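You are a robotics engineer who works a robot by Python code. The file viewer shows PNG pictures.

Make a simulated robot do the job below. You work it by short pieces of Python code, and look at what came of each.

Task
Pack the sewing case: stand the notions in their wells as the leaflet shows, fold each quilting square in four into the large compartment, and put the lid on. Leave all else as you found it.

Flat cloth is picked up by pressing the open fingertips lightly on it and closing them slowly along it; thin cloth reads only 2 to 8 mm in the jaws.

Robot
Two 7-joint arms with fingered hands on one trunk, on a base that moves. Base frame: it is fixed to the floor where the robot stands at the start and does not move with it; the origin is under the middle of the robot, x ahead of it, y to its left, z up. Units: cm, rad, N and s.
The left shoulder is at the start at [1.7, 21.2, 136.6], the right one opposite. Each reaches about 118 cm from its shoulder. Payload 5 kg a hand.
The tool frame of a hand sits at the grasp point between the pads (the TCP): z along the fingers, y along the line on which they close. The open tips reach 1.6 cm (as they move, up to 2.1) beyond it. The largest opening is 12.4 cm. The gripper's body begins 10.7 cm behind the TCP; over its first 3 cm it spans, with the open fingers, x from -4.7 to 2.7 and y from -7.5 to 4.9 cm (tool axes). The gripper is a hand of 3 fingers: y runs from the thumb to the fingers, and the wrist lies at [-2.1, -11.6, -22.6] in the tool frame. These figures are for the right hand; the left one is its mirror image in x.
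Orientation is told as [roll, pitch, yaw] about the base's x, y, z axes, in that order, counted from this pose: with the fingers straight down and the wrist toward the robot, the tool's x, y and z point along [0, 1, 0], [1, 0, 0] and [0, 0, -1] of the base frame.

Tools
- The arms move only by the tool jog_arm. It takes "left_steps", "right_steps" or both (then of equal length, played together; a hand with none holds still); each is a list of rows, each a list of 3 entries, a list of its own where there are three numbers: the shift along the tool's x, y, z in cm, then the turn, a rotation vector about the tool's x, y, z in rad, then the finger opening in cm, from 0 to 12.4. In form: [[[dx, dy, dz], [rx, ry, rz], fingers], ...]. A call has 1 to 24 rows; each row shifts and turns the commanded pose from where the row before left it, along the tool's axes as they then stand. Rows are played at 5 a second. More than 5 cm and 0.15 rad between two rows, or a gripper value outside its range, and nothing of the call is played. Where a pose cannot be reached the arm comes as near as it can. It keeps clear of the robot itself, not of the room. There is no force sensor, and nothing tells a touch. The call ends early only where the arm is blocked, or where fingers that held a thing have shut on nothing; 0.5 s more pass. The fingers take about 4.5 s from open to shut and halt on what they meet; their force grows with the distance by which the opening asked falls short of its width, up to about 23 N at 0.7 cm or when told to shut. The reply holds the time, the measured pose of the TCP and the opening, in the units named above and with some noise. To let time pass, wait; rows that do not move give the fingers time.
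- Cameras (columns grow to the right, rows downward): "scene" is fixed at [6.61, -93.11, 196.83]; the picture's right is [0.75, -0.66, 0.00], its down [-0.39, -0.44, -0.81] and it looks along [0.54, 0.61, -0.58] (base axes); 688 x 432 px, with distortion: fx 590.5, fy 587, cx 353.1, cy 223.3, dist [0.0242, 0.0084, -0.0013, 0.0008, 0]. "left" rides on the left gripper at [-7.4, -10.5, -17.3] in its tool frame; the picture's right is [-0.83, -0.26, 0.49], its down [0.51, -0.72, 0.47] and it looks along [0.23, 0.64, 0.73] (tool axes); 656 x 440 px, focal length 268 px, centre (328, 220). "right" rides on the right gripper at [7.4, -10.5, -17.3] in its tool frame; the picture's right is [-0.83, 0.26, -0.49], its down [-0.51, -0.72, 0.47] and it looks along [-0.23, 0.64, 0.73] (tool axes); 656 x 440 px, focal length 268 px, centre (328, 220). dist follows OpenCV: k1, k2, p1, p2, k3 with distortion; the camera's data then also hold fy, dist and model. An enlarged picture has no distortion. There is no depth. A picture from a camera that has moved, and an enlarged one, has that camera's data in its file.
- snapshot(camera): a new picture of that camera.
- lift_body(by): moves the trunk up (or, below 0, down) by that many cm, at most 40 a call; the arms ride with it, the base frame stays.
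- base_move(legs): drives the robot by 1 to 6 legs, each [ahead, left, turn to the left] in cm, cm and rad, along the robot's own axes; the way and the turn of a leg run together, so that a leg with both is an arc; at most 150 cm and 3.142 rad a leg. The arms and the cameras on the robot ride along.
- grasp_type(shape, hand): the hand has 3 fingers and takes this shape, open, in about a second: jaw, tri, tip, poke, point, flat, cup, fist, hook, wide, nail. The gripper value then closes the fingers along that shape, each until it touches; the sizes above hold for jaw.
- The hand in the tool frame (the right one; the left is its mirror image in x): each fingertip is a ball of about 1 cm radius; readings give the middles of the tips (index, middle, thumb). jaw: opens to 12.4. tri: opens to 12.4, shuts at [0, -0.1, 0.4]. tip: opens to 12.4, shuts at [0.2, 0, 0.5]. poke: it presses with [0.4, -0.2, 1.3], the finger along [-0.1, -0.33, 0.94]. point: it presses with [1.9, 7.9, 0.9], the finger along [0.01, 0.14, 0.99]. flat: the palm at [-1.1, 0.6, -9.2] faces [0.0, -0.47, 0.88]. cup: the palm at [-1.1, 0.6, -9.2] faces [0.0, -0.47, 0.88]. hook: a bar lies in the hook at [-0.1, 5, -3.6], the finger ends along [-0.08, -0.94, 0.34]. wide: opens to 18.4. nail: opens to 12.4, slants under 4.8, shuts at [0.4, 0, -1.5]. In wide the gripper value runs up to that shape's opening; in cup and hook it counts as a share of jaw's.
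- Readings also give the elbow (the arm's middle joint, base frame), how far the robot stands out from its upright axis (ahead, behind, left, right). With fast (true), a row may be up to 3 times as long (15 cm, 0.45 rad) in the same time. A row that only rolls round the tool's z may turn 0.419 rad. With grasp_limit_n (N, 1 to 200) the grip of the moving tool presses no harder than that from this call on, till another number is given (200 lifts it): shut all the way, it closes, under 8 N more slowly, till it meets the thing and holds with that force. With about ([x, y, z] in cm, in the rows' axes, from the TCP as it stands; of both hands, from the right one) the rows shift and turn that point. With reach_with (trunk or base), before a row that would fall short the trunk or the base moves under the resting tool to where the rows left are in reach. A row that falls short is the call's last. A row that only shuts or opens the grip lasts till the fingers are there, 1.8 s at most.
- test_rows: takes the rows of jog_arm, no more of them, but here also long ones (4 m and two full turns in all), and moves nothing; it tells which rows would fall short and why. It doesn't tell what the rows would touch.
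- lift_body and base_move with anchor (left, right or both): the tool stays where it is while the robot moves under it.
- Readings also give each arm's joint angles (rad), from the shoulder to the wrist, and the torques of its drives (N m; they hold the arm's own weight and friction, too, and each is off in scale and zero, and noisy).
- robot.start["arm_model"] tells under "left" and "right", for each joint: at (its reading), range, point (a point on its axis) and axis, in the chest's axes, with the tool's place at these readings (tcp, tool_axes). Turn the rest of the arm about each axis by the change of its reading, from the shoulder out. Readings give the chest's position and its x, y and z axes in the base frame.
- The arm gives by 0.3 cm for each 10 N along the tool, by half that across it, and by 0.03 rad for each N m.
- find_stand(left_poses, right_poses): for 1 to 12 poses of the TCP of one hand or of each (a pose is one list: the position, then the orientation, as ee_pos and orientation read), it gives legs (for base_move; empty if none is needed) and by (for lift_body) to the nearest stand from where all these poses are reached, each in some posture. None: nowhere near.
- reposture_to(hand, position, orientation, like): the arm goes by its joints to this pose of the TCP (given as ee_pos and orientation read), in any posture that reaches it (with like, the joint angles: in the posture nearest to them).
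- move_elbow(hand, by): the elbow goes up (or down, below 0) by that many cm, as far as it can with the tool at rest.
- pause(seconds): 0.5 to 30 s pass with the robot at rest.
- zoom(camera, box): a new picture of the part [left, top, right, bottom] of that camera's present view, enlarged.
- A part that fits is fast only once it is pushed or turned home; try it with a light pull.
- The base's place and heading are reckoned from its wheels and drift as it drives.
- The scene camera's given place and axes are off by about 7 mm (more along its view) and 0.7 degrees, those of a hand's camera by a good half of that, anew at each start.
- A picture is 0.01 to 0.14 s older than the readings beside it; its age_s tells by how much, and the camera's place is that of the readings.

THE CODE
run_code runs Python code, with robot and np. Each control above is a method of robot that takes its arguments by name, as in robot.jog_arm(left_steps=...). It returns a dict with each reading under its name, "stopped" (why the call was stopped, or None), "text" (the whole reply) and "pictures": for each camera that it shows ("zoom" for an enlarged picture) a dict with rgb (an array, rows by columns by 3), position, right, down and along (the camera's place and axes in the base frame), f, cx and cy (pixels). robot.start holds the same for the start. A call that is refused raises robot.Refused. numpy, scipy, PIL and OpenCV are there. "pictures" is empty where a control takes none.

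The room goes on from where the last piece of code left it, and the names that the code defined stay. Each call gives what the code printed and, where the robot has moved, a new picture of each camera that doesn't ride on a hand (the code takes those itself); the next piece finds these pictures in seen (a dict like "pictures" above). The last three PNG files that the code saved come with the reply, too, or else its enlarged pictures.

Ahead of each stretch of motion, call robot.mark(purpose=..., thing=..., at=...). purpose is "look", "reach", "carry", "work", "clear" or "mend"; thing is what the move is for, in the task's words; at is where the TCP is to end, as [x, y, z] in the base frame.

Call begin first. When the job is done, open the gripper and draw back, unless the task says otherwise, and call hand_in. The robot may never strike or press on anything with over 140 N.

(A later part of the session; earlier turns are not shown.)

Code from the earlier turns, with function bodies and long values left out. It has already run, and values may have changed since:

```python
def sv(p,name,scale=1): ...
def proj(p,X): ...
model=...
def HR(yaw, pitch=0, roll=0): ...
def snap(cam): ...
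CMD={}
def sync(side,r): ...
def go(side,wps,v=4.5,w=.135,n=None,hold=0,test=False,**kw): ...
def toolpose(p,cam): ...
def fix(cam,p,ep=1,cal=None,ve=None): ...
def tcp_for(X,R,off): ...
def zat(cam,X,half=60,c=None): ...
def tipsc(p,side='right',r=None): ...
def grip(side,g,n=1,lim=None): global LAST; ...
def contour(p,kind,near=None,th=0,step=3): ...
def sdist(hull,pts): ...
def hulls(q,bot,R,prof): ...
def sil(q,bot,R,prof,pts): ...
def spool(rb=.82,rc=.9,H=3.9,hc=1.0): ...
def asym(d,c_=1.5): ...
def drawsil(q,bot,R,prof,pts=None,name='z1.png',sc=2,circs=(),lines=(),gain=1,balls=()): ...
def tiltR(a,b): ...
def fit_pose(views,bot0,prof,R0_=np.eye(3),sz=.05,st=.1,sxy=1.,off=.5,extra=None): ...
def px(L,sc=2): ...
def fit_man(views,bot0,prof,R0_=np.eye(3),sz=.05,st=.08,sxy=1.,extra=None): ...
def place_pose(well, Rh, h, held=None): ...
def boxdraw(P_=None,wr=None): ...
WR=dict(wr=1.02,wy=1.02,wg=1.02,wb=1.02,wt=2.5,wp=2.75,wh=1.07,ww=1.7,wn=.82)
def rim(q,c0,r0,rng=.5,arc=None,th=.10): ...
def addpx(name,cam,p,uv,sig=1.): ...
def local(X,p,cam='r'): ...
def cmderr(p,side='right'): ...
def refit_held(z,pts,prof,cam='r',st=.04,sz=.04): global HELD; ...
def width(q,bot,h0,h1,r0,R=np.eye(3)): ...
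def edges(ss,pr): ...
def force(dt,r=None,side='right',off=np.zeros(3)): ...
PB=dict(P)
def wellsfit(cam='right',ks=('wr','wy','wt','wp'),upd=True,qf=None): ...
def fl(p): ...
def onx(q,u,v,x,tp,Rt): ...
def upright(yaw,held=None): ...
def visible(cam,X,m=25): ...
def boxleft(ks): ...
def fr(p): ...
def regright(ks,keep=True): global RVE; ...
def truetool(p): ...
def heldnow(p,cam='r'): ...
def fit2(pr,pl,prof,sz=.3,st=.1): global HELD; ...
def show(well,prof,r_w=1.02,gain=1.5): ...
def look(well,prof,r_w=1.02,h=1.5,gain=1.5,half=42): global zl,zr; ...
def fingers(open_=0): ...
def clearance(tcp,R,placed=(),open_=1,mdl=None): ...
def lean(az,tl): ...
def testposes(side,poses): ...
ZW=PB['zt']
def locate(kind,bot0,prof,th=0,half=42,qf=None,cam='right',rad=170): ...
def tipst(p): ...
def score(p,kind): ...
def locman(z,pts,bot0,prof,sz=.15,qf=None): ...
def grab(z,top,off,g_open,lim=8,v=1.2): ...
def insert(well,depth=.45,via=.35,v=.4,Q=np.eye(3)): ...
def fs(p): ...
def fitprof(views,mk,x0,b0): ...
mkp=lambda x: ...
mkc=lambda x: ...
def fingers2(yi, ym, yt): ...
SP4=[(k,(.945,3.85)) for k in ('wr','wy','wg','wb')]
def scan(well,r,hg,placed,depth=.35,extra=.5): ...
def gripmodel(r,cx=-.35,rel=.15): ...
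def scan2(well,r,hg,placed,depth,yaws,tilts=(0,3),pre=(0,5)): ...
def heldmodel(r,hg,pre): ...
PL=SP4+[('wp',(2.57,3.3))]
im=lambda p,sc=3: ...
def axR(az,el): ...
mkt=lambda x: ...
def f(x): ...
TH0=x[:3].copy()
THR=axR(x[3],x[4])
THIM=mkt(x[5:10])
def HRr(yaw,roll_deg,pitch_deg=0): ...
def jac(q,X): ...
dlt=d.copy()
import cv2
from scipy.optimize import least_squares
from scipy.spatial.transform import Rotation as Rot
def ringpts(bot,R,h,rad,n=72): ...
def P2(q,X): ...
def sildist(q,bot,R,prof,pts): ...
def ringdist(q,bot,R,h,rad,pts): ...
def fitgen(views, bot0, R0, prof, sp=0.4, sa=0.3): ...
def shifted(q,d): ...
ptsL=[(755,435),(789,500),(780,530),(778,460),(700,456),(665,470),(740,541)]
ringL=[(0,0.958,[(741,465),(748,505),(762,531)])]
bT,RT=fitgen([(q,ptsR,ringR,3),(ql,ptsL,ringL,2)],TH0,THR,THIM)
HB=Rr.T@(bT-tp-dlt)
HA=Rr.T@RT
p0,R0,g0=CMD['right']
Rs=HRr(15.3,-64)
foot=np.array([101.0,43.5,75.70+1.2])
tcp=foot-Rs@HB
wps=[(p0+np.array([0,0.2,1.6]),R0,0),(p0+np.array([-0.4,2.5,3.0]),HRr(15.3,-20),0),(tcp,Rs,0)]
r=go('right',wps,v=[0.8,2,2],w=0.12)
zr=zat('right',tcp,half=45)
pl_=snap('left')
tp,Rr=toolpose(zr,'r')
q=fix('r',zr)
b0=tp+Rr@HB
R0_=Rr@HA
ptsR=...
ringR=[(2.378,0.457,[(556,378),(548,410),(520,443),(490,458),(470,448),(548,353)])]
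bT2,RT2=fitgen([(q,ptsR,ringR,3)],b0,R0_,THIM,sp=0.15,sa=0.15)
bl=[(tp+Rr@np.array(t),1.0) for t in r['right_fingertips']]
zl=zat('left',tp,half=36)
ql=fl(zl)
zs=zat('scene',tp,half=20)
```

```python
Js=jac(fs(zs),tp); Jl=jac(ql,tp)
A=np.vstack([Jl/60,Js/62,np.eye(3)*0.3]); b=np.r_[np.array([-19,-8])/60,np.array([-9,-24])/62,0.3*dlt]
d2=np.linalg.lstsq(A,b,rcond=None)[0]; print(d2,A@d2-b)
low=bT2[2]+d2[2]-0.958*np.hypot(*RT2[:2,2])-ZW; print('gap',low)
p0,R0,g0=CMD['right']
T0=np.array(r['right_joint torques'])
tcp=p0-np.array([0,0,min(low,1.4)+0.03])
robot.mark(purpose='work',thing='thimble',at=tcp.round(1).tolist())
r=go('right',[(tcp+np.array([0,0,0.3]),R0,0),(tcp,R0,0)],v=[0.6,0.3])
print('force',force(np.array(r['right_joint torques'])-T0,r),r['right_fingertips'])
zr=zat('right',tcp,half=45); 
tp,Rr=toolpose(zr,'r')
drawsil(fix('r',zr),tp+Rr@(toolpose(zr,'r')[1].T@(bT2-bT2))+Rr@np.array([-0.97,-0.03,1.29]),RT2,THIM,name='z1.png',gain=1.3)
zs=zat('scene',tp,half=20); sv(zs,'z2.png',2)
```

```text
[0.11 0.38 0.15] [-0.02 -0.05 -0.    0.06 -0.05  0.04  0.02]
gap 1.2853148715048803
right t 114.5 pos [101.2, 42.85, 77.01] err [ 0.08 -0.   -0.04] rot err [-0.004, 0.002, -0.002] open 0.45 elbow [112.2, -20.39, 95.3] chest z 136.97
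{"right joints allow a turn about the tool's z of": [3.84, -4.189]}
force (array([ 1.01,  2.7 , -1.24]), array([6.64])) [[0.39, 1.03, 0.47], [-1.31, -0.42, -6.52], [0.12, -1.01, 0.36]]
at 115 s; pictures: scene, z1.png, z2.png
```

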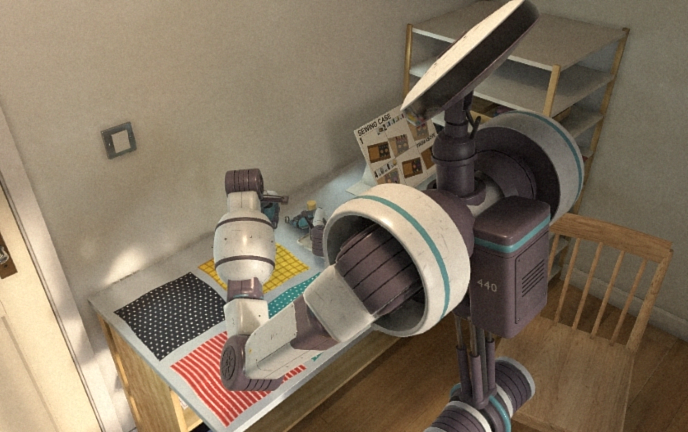

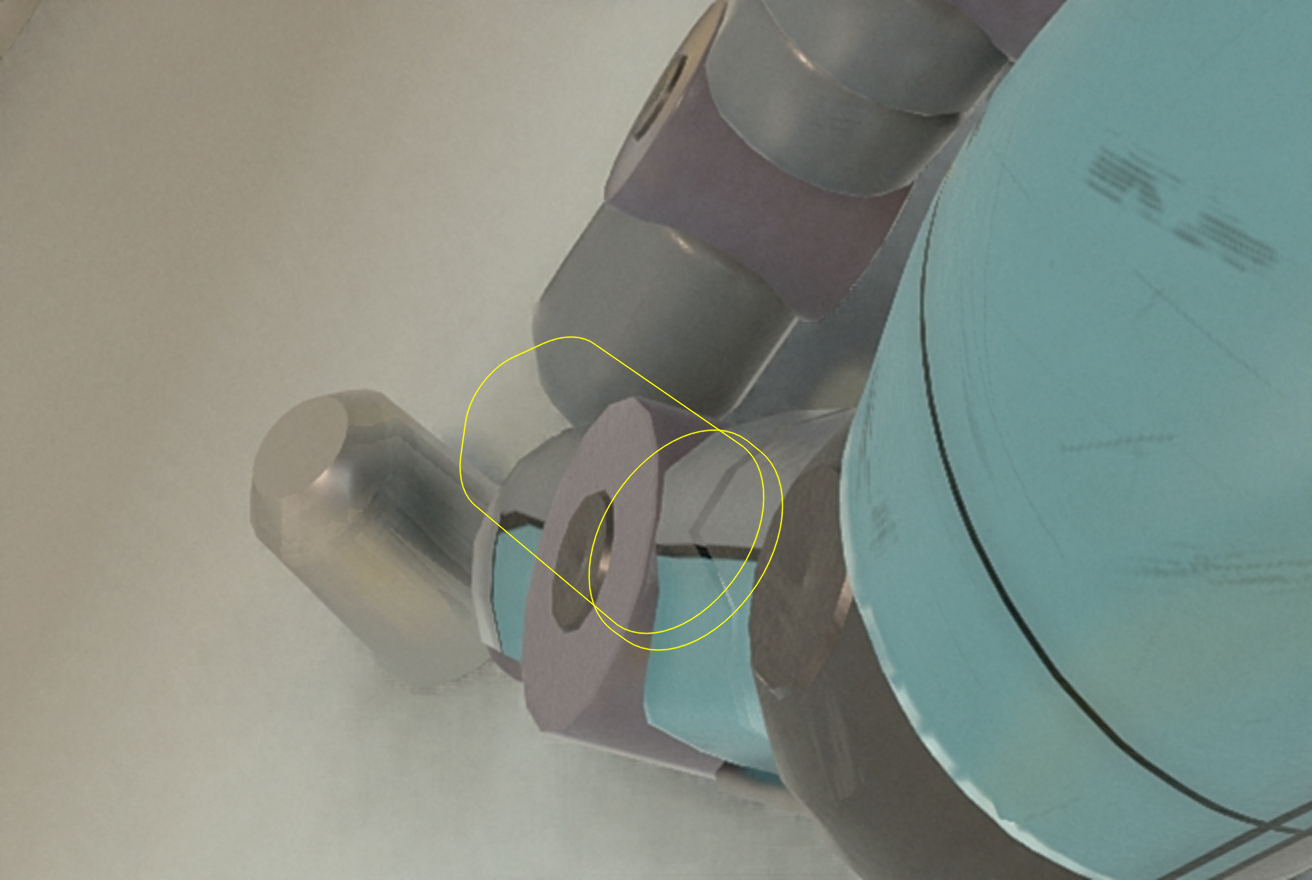

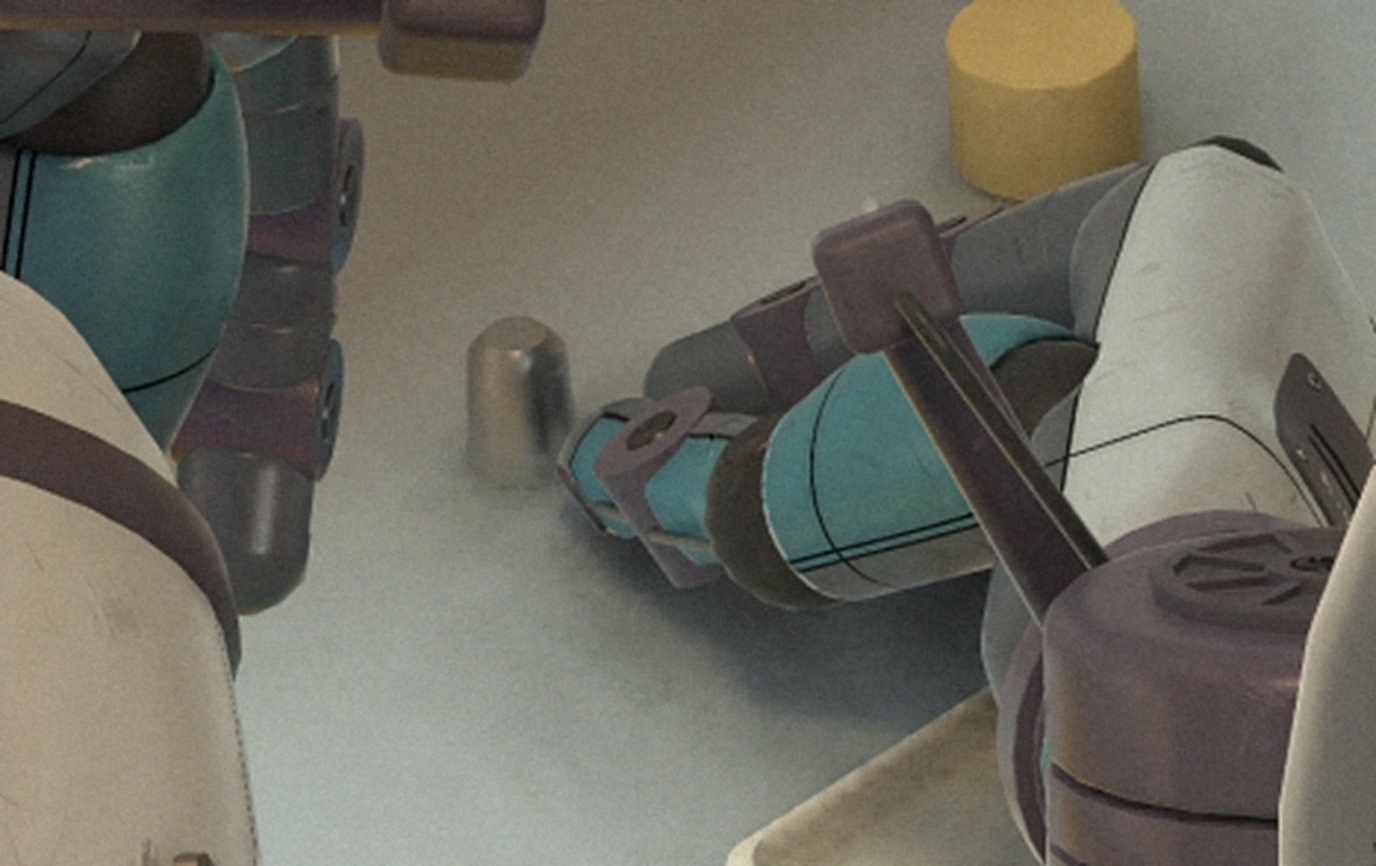

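```python
q=fix('r',zr)
ptsR=[(251,490),(254,460),(275,420),(305,398),(345,391),(375,391),(420,425),(470,465),(251,520),(262,543),(310,590),(360,638),(385,672),(420,690),(460,682)]
ringR=[(2.378,0.457,[(347,425),(335,462),(305,489),(275,497),(256,485),(335,398)])]
tp,Rr=toolpose(zr,'r')
b0=np.array([100.3,45.8,ZW-0.15])
bT3,RT3=fitgen([(q,ptsR,ringR,3)],b0,np.eye(3),THIM,sp=1.0,sa=0.005)
print(bT3,RT3[:,2])
# put on the table plane with the hand offset
c=np.array(q['position'])+d2; v=bT3-np.array(q['position']); bT4=c+v*(ZW-c[2])/v[2]; print('true',bT4)
drawsil(fs(zs),bT4,np.eye(3),THIM,name='z2.png',gain=1.2)
zl=zat('left',bT4+np.array([0,0,1]),half=36); drawsil(fl(zl),bT4,np.eye(3),THIM,name='z1.png',gain=1.2)
print(type(PL),PL if not callable(PL) else '')
print(SP4)
import dis
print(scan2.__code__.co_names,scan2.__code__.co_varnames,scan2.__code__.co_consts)
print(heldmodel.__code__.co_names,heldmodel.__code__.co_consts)
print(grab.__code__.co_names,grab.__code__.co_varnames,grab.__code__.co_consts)
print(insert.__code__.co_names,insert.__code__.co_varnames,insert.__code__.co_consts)
```

```text
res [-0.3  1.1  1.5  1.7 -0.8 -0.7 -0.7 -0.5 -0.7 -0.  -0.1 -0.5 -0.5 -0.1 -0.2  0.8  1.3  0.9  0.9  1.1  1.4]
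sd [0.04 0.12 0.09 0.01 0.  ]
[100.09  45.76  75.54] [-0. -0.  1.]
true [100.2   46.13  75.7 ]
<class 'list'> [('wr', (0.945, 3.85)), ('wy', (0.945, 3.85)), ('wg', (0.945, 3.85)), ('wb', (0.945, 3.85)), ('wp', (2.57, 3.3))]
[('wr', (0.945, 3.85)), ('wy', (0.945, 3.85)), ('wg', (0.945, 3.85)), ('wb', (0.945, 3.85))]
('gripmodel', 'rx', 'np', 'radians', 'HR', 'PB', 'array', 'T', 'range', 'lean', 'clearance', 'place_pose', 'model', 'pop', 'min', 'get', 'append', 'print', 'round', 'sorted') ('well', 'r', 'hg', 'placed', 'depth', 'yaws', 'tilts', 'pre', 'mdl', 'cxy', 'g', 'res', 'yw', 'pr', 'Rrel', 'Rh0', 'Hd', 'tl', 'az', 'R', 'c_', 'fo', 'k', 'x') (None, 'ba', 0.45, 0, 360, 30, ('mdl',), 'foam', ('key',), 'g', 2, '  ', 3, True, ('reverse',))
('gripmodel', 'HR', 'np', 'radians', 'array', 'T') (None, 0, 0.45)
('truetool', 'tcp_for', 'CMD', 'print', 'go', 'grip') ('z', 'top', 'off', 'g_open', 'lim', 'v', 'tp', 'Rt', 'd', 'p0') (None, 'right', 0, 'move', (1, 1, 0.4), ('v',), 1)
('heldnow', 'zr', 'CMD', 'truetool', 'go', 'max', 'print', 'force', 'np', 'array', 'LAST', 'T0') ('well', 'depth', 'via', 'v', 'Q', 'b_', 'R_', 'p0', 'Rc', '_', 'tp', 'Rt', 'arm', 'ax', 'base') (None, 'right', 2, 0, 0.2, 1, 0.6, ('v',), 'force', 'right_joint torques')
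at 115 s; pictures: z2.png, z1.png
```

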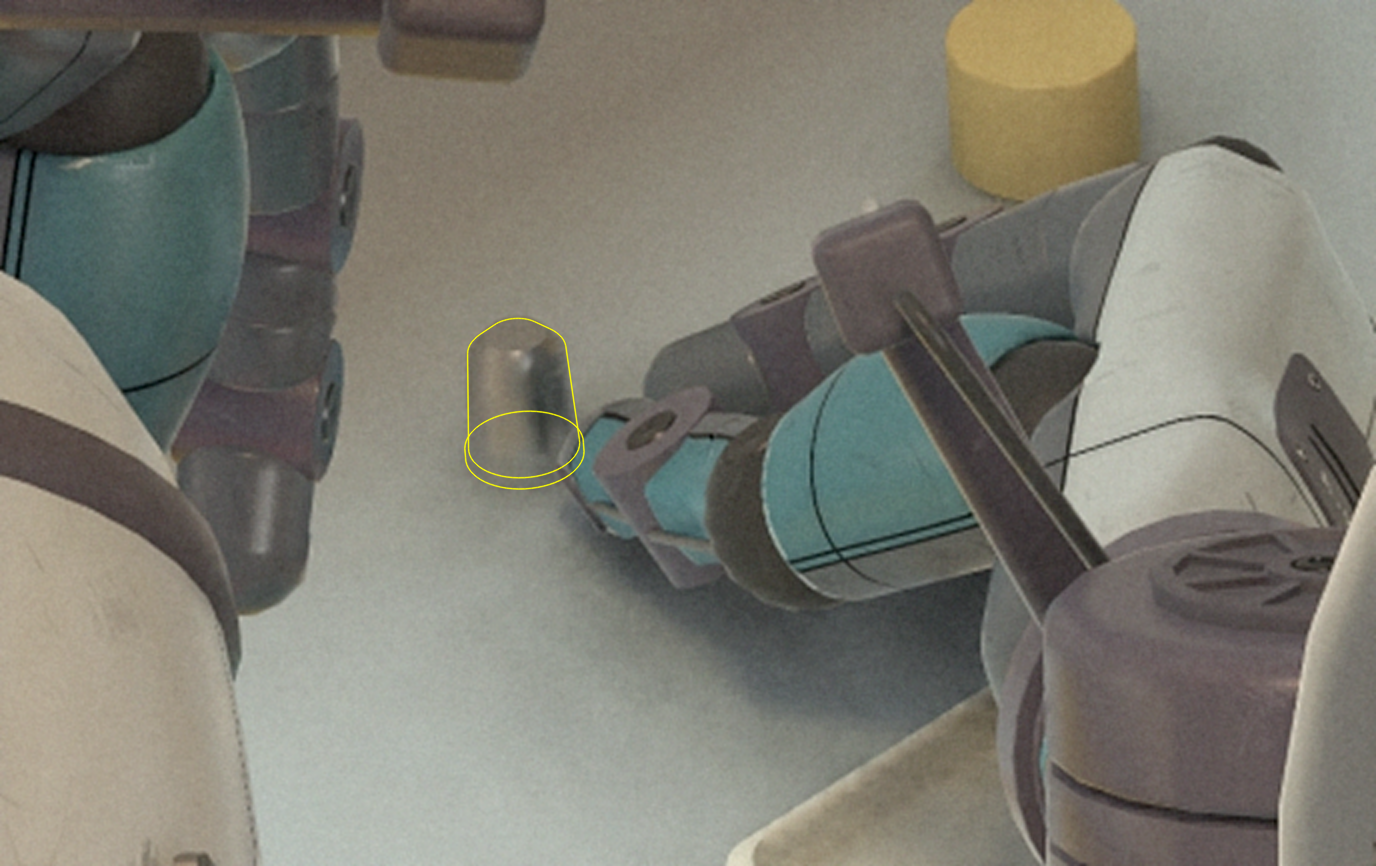

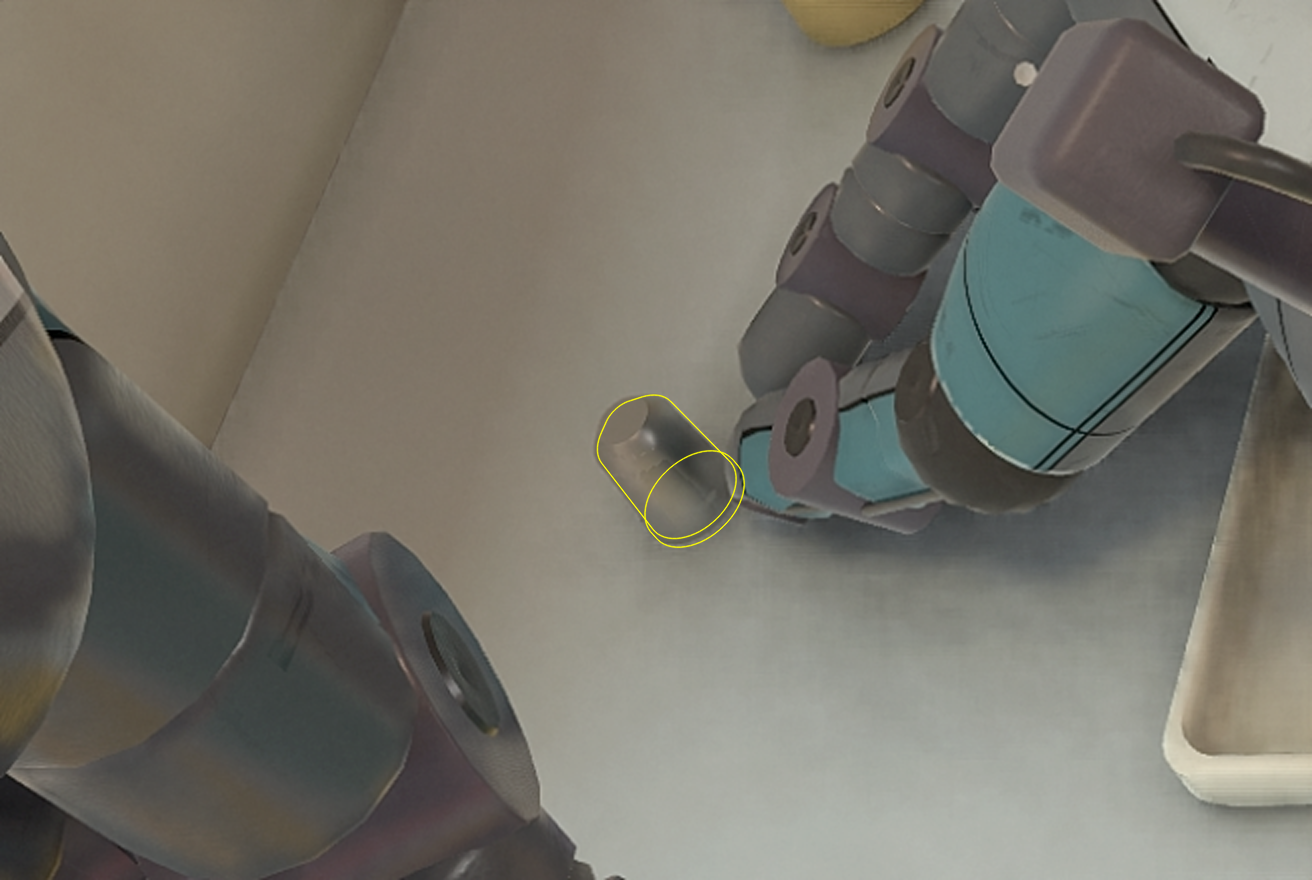

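```python
print(list(model.keys()),WR)
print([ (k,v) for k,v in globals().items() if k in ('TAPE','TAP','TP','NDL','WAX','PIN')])
for k in model:
    if k.startswith('w'):
        X=model[k](PB); c,s=np.cos(PB['ba']),np.sin(PB['ba'])
        print(k,np.round(X,2))
print(PB)
```

```text
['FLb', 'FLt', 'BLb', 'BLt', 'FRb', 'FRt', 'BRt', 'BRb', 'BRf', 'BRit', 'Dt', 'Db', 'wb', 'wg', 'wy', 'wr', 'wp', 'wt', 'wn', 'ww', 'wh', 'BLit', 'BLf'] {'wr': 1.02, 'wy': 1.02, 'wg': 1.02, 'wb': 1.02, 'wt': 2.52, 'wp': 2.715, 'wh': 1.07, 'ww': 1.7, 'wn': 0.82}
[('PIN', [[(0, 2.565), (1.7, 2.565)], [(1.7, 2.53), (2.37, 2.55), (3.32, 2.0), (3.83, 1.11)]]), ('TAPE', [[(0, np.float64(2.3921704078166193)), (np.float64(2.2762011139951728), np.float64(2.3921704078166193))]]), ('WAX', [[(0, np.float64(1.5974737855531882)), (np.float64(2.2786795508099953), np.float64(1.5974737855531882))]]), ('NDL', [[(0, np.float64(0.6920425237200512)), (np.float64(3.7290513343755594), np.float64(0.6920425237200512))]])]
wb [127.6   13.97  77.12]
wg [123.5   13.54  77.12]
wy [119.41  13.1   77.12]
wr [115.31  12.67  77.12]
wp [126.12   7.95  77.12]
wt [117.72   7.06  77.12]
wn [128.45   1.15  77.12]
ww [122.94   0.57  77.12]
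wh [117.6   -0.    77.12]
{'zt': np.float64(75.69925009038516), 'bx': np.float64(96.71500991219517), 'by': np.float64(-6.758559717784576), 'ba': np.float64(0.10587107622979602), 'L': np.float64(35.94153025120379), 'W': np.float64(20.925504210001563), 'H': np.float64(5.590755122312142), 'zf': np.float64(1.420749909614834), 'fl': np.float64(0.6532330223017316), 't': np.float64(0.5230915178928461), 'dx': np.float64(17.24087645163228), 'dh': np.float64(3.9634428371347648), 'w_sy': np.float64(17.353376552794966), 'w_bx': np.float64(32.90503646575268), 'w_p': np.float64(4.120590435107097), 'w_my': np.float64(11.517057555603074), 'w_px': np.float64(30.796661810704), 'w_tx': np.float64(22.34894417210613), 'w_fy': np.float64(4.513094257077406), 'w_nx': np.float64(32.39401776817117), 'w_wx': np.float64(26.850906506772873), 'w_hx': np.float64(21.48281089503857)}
at 115 s; pictures: none, as the robot has not moved
```

```python
PL6=PL+[('wt',(2.4,2.28))] if len(PL)==5 else PL
print(PL6)
for hg in (1.6,1.8):
    print('hg',hg); scan2('wh',0.81,hg,PL6,0.4,list(range(0,181,15)),tilts=(0,),pre=(0,))
```

```text
[('wr', (0.945, 3.85)), ('wy', (0.945, 3.85)), ('wg', (0.945, 3.85)), ('wb', (0.945, 3.85)), ('wp', (2.57, 3.3)), ('wt', (2.4, 2.28))]
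hg 1.6
wh g 1.38
   [(0.37, 45, 0, 0, 0, 'div', 0.17), (0.03, 150, 0, 0, 0, 'div', 0.17), (0.03, 30, 0, 0, 0, 'div', 0.17)]
hg 1.8
wh g 1.38
   [(0.46, 45, 0, 0, 0, 'div', 0.37), (0.14, 30, 0, 0, 0, 'div', 0.37), (0.1, 150, 0, 0, 0, 'div', 0.37)]
at 115 s; pictures: none, as the robot has not moved
```

```python
p0,R0,g0=CMD['right']
Rg=HR(np.radians(45)+PB['ba'])
OFF=np.array([-0.6,0.05,0.45])
gp=bT4+np.array([0,0,1.7])
tcp=gp-Rg@OFF-np.array([0.15,0.2,0.1])
robot.mark(purpose='reach',thing='thimble',at=tcp.round(1).tolist())
r=go('right',[(p0+np.array([0,0,1.3]),HRr(15.3,-60),1.5),(p0+np.array([-0.2,0.8,4.0]),HRr(22,-42),3.0)],v=[1.3,1.5])
r=robot.grasp_type(shape='jaw',hand='right'); sync('right',r)
r=go('right',[(tcp+np.array([0,0,3.2]),Rg,3.2)],v=2,w=0.085,hold=1,grasp_limit_n=6)
print(r['right_opening'],r['right_fingertips'])
zr=zat('right',gp+np.array([0,0,0.5]),half=45); 
drawsil(fix('r',zr),bT4,np.eye(3),THIM,name='z1.png',gain=1.3)
zl=zat('left',gp+np.array([0,0,1.5]),half=40); drawsil(fl(zl),bT4,np.eye(3),THIM,name='z2.png',gain=1.2)
```

```text
right t 116.0 pos [101.01, 43.58, 80.97] err [ 0.09 -0.07 -0.08] rot err [-0.001, 0.003, -0.002] open 2.75 elbow [115.6, -16.08, 99.0] chest z 136.98
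{"right joints allow a turn about the tool's z of": [3.142, -6.283]}
right t 120.1 pos [99.6, 46.32, 80.89] err [ 0.05  0.05 -0.06] rot err [-0.001, -0.004, -0.001] open 3.42 elbow [111.51, -4.39, 108.02] chest z 136.98
{"right joints allow a turn about the tool's z of": [0.873, -1.745]}
3.42 [[0.84, 2.48, 0.46], [-1.45, 2.71, 0.52], [-0.07, -2.68, 0.27]]
at 120 s; pictures: scene, z1.png, z2.png
```

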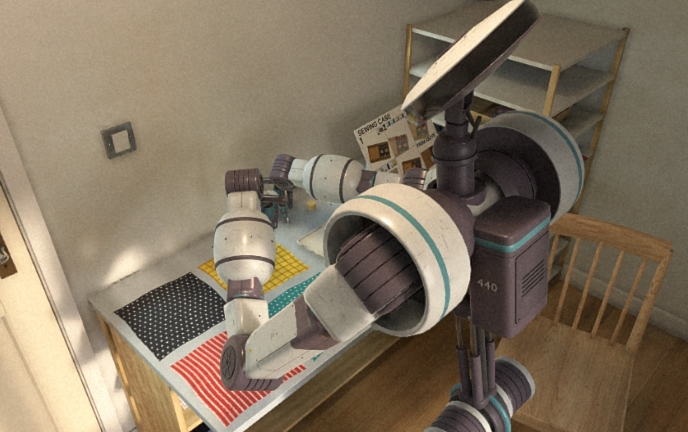

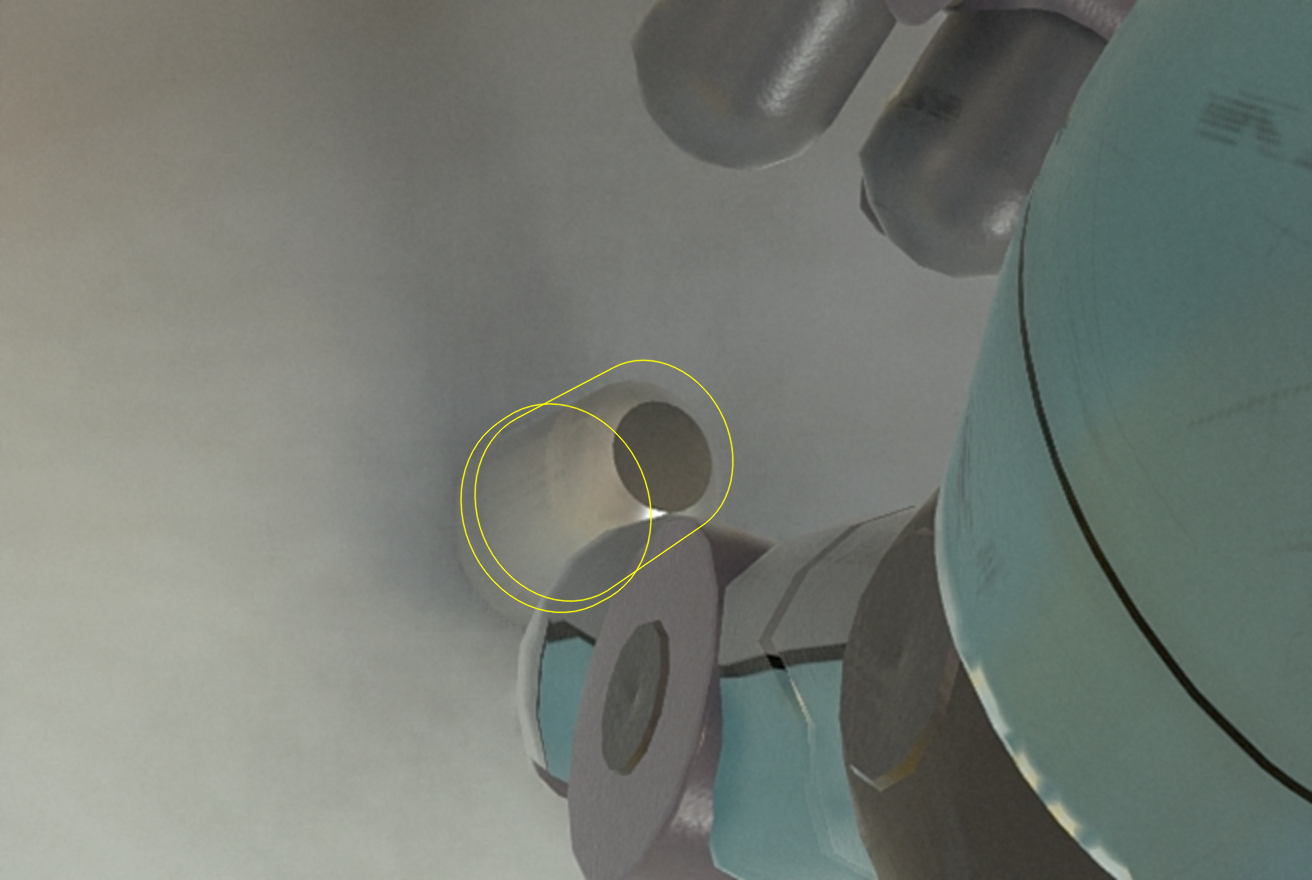

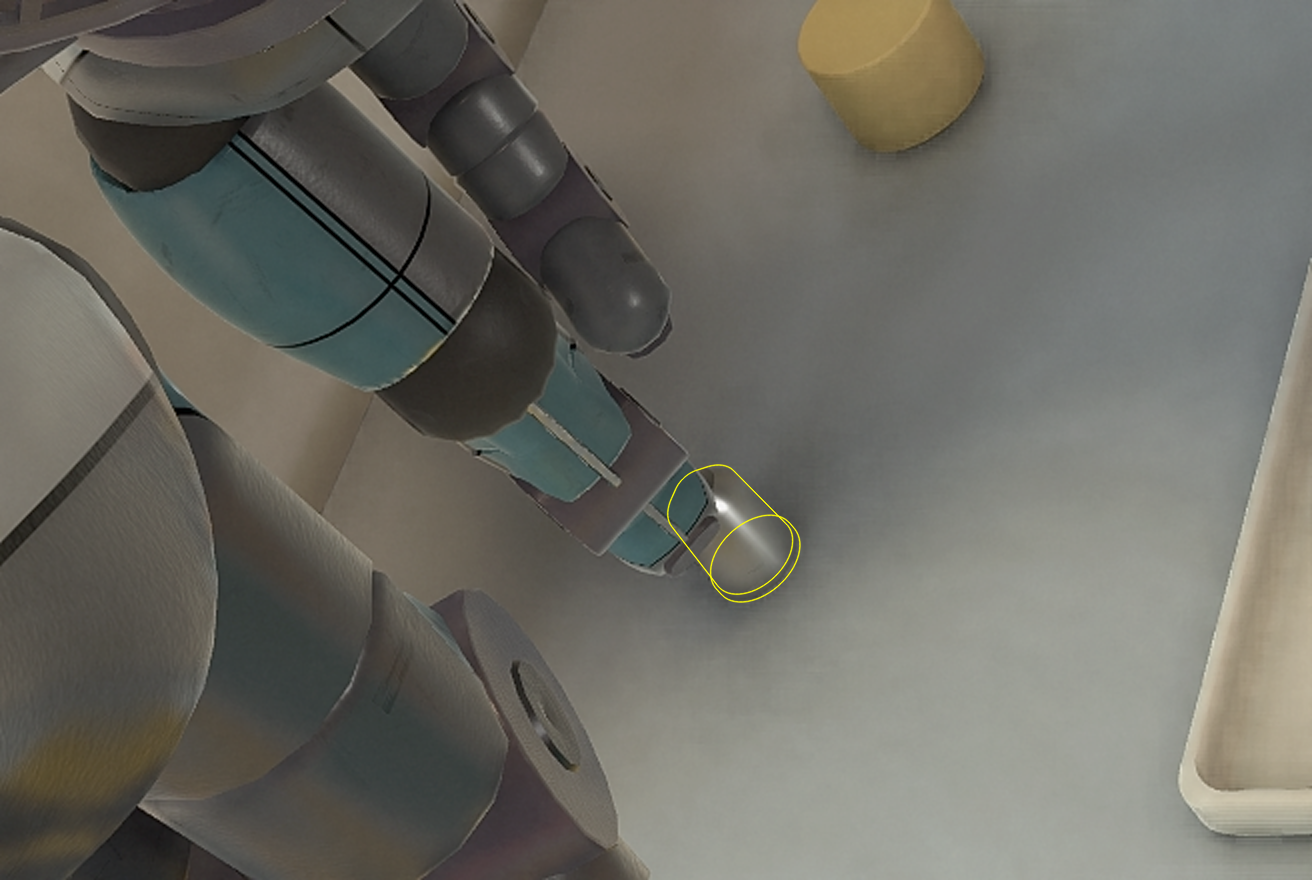

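```python
q=fix('r',zr)
ptsR=[(630,381),(600,388),(560,408),(520,425),(665,390),(700,415),(712,455),(710,490),(457,520),(463,565),(490,605),(520,623)]
ringR=[(2.378,0.457,[(613,450),(622,418),(655,401),(690,414),(711,455),(702,495),(668,512),(630,495)])]
def fitup(q,pts,rings,prof,b0,sz=0.08):
    def f(x):
        b=b0+x; o=[x/np.array([2,2,sz]),sildist(q,b,np.eye(3),prof,pts)/3]
        for h,rad,pp in rings: o.append(ringdist(q,b,np.eye(3),h,rad,pp)/2)
        return np.concatenate(o)
    s=least_squares(f,np.zeros(3),jac=lambda x:np.array([(f(x+e)-f(x-e))/0.02 for e in np.eye(3)*0.01]).T)
    print('res',np.round(s.fun[3:],1)); return b0+s.x
bq=fitup(q,ptsR,ringR,THIM,bT4-np.array([0.15,0.2,0.1]))
print(bq,bT4-bq)
tp,Rr=toolpose(zr,'r')
tgt=bq+np.array([0,0,1.72])-Rr@OFF
mv=tgt-tp; print('move',mv)
p0,R0,g0=CMD['right']
r=go('right',[(p0+mv*np.array([1,1,0.4]),R0,3.0),(p0+mv,R0,2.8)],v=1.2)
r=grip('right',0,n=1,lim=6)
zr=zat('right',tgt,half=45); sv(zr,'z1.png',2)
```

```text
res [-0.6 -0.1  0.1 -0.3 -0.9  0.3 -2.1 -3.7 -2.4 -1.  -0.5 -0.7  1.5  1.8  1.9  2.6  2.3  2.3  2.1  2.3]
[100.1   46.    75.57] [0.1  0.12 0.12]
move [-0.    0.07 -3.15]
right t 121.3 pos [99.57, 46.35, 77.74] err [ 0.02  0.02 -0.06] rot err [-0.001, -0.004, -0.001] open 2.7 elbow [110.21, -4.5, 107.3] chest z 136.98
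{"right joints allow a turn about the tool's z of": [0.698, -1.745]}
right t 123.0 open 0.38 [[0.76, 0.92, 0.38], [-1.53, 1.43, 0.52], [0.1, -1.2, 0.4]] [99.6, 46.34, 77.77] None
at 123 s; pictures: scene, z1.png
```

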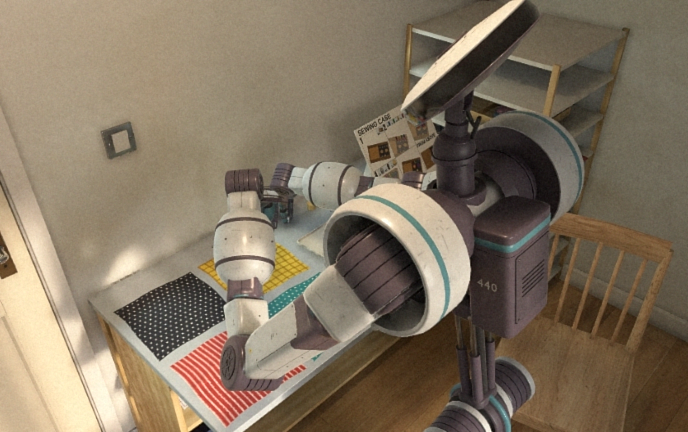

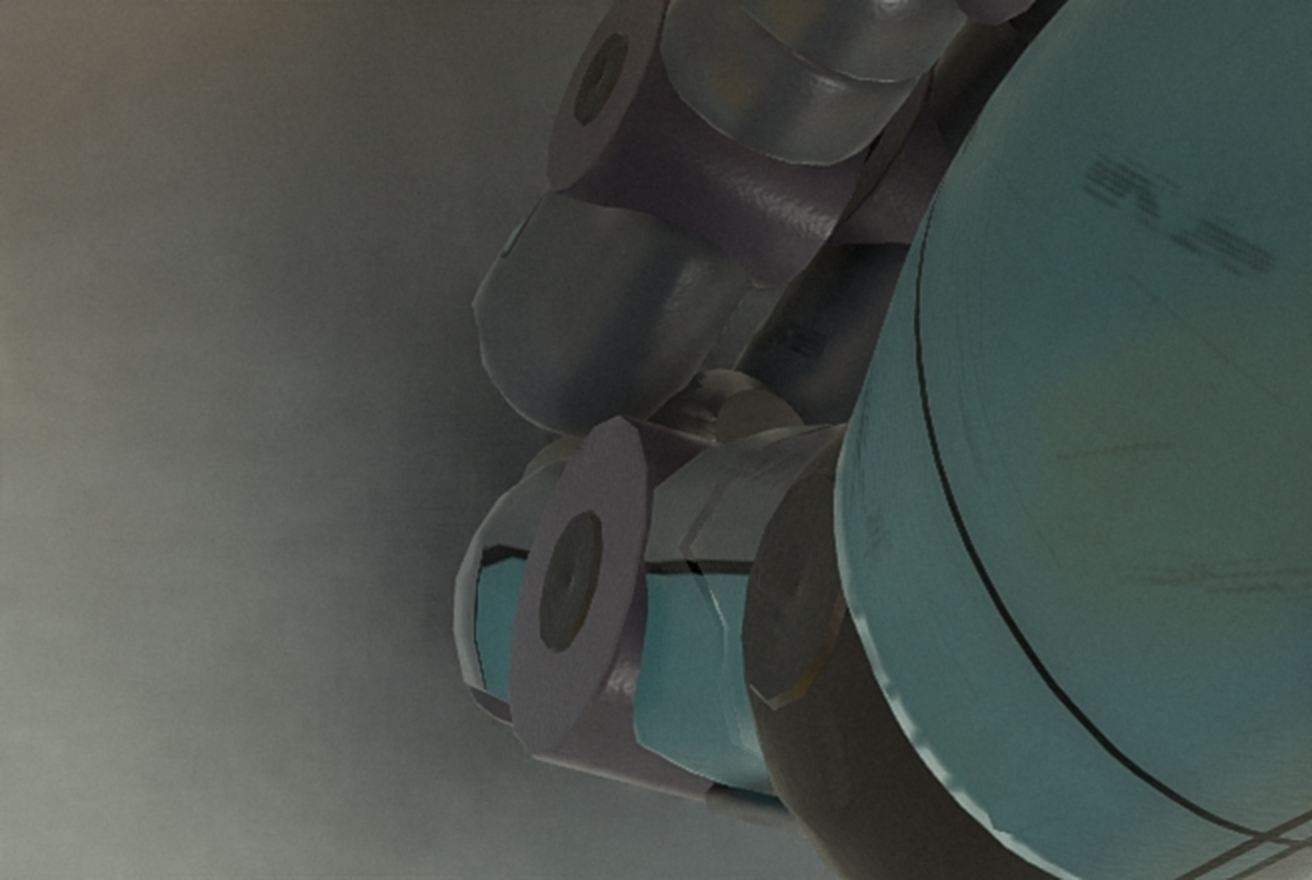

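```python
tp,Rr=toolpose(zr,'r'); q=fix('r',zr)
dl=bT4-bq
bl=[(tp+Rr@np.array(t),0.9) for t in r['right_fingertips']]
ptsR=[(700,374),(720,368),(745,373),(775,391),(798,415),(524,474),(540,452),(565,436)]
ringR=[(2.378,0.457,[(718,432),(724,405),(750,389),(782,398),(803,423)])]
b5,R5=fitgen([(q,ptsR,ringR,3)],bq,np.eye(3),THIM,sp=0.2,sa=0.06)
print(b5-bq,R5[:,2],'tool',Rr.T@(b5-tp))
drawsil(q,b5,R5,THIM,name='z1.png',gain=1.8,balls=bl)
zl=zat('left',tp,half=36); drawsil(fl(zl),b5+dl,R5,THIM,name='z2.png',gain=1.5)
zs=zat('scene',tp,half=20); drawsil(fs(zs),b5+dl,R5,THIM,name='z3.png',gain=1.5)
```

```text
res [-1.1 -0.4 -0.5 -0.5 -0.2 -0.1  0.4  0.1  0.2  0.5  0.7  1.   0.6]
sd [0.12 0.04 0.15 0.01 0.02]
[0.09 0.03 0.06] [0.06 0.02 1.  ] tool [-0.63  0.17  2.14]
at 123 s; pictures: z1.png, z2.png, z3.png
```

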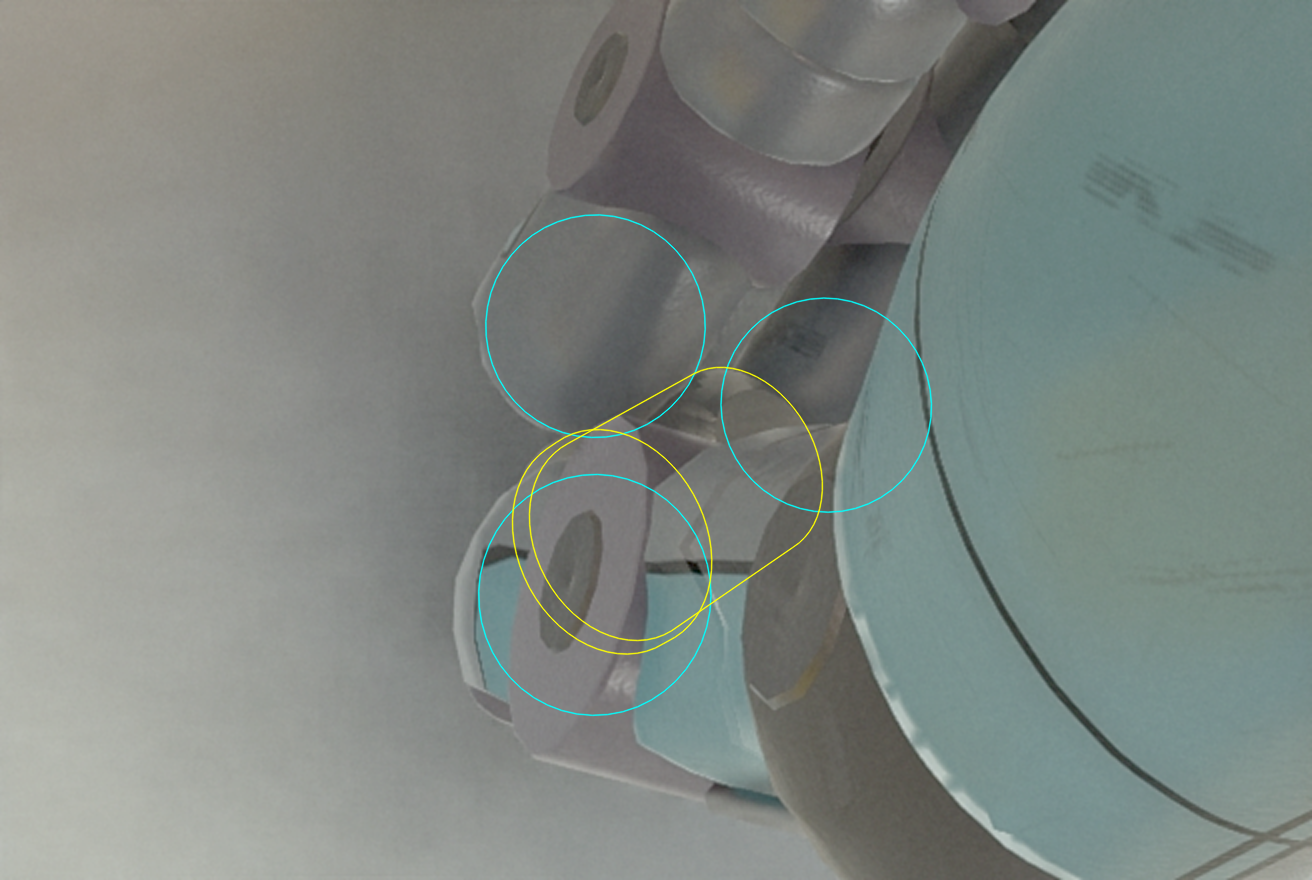

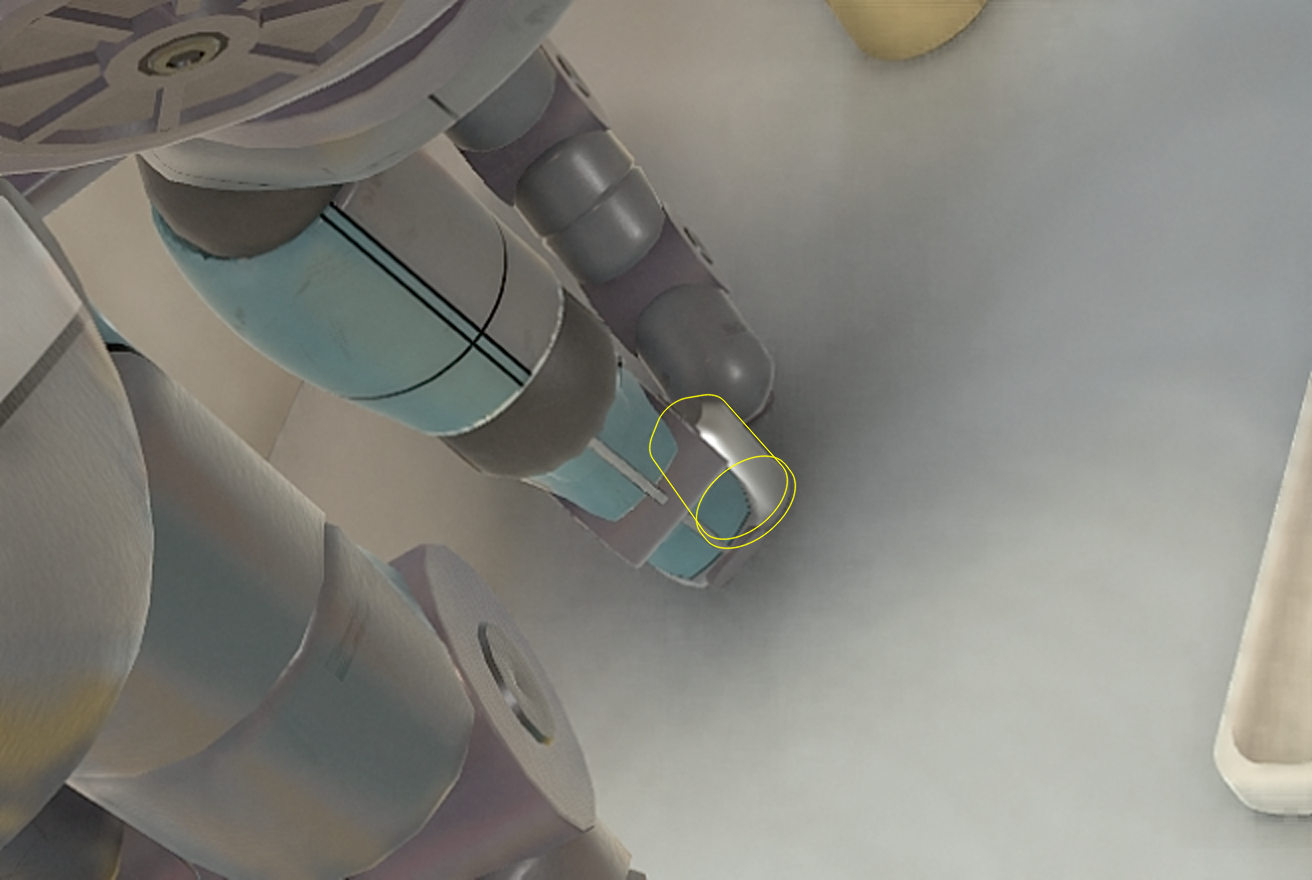

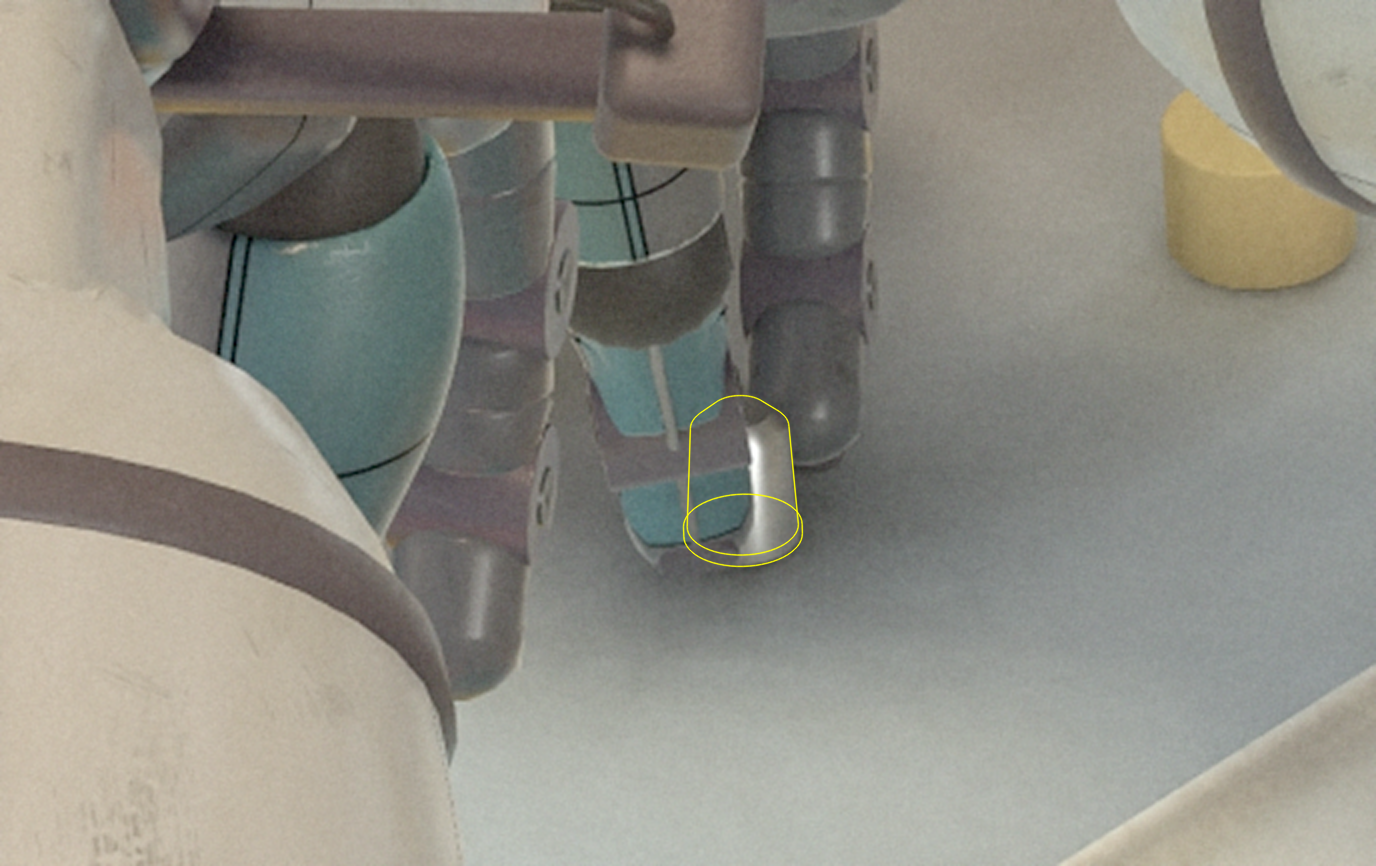

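```python
HELD=(Rr.T@(b5-tp),Rr.T@R5)
pw,Rw=None,None
tw=place_pose(model['wh'](PB),Rg,1.5); print(tw)
robot.mark(purpose='carry',thing='thimble',at=np.round(place_pose(model['wh'](PB),Rg,-0.4),1).tolist())
p0,R0,g0=CMD['right']
r=go('right',[(p0+np.array([0,0,1.6]),R0,0)],v=0.8)
print(r['right_fingertips'])
zr=zat('right',CMD['right'][0],half=45); tp,Rr=toolpose(zr,'r')
drawsil(fix('r',zr),tp+Rr@HELD[0],Rr@HELD[1],THIM,name='z1.png',gain=1.8)
zs=zat('scene',tp,half=20); drawsil(fs(zs),tp+Rr@HELD[0]+dl,Rr@HELD[1],THIM,name='z3.png',gain=1.5)
```

```text
[117.1    0.3   80.76]
right t 124.0 pos [99.56, 46.34, 79.36] err [ 0.01  0.01 -0.04] rot err [-0.0, -0.005, -0.001] open 0.33 elbow [111.01, -4.38, 107.79] chest z 136.97
{"right joints allow a turn about the tool's z of": [0.698, -1.745]}
[[0.77, 0.9, 0.39], [-1.53, 1.43, 0.52], [0.1, -1.2, 0.4]]
at 124 s; pictures: scene, z1.png, z3.png
```

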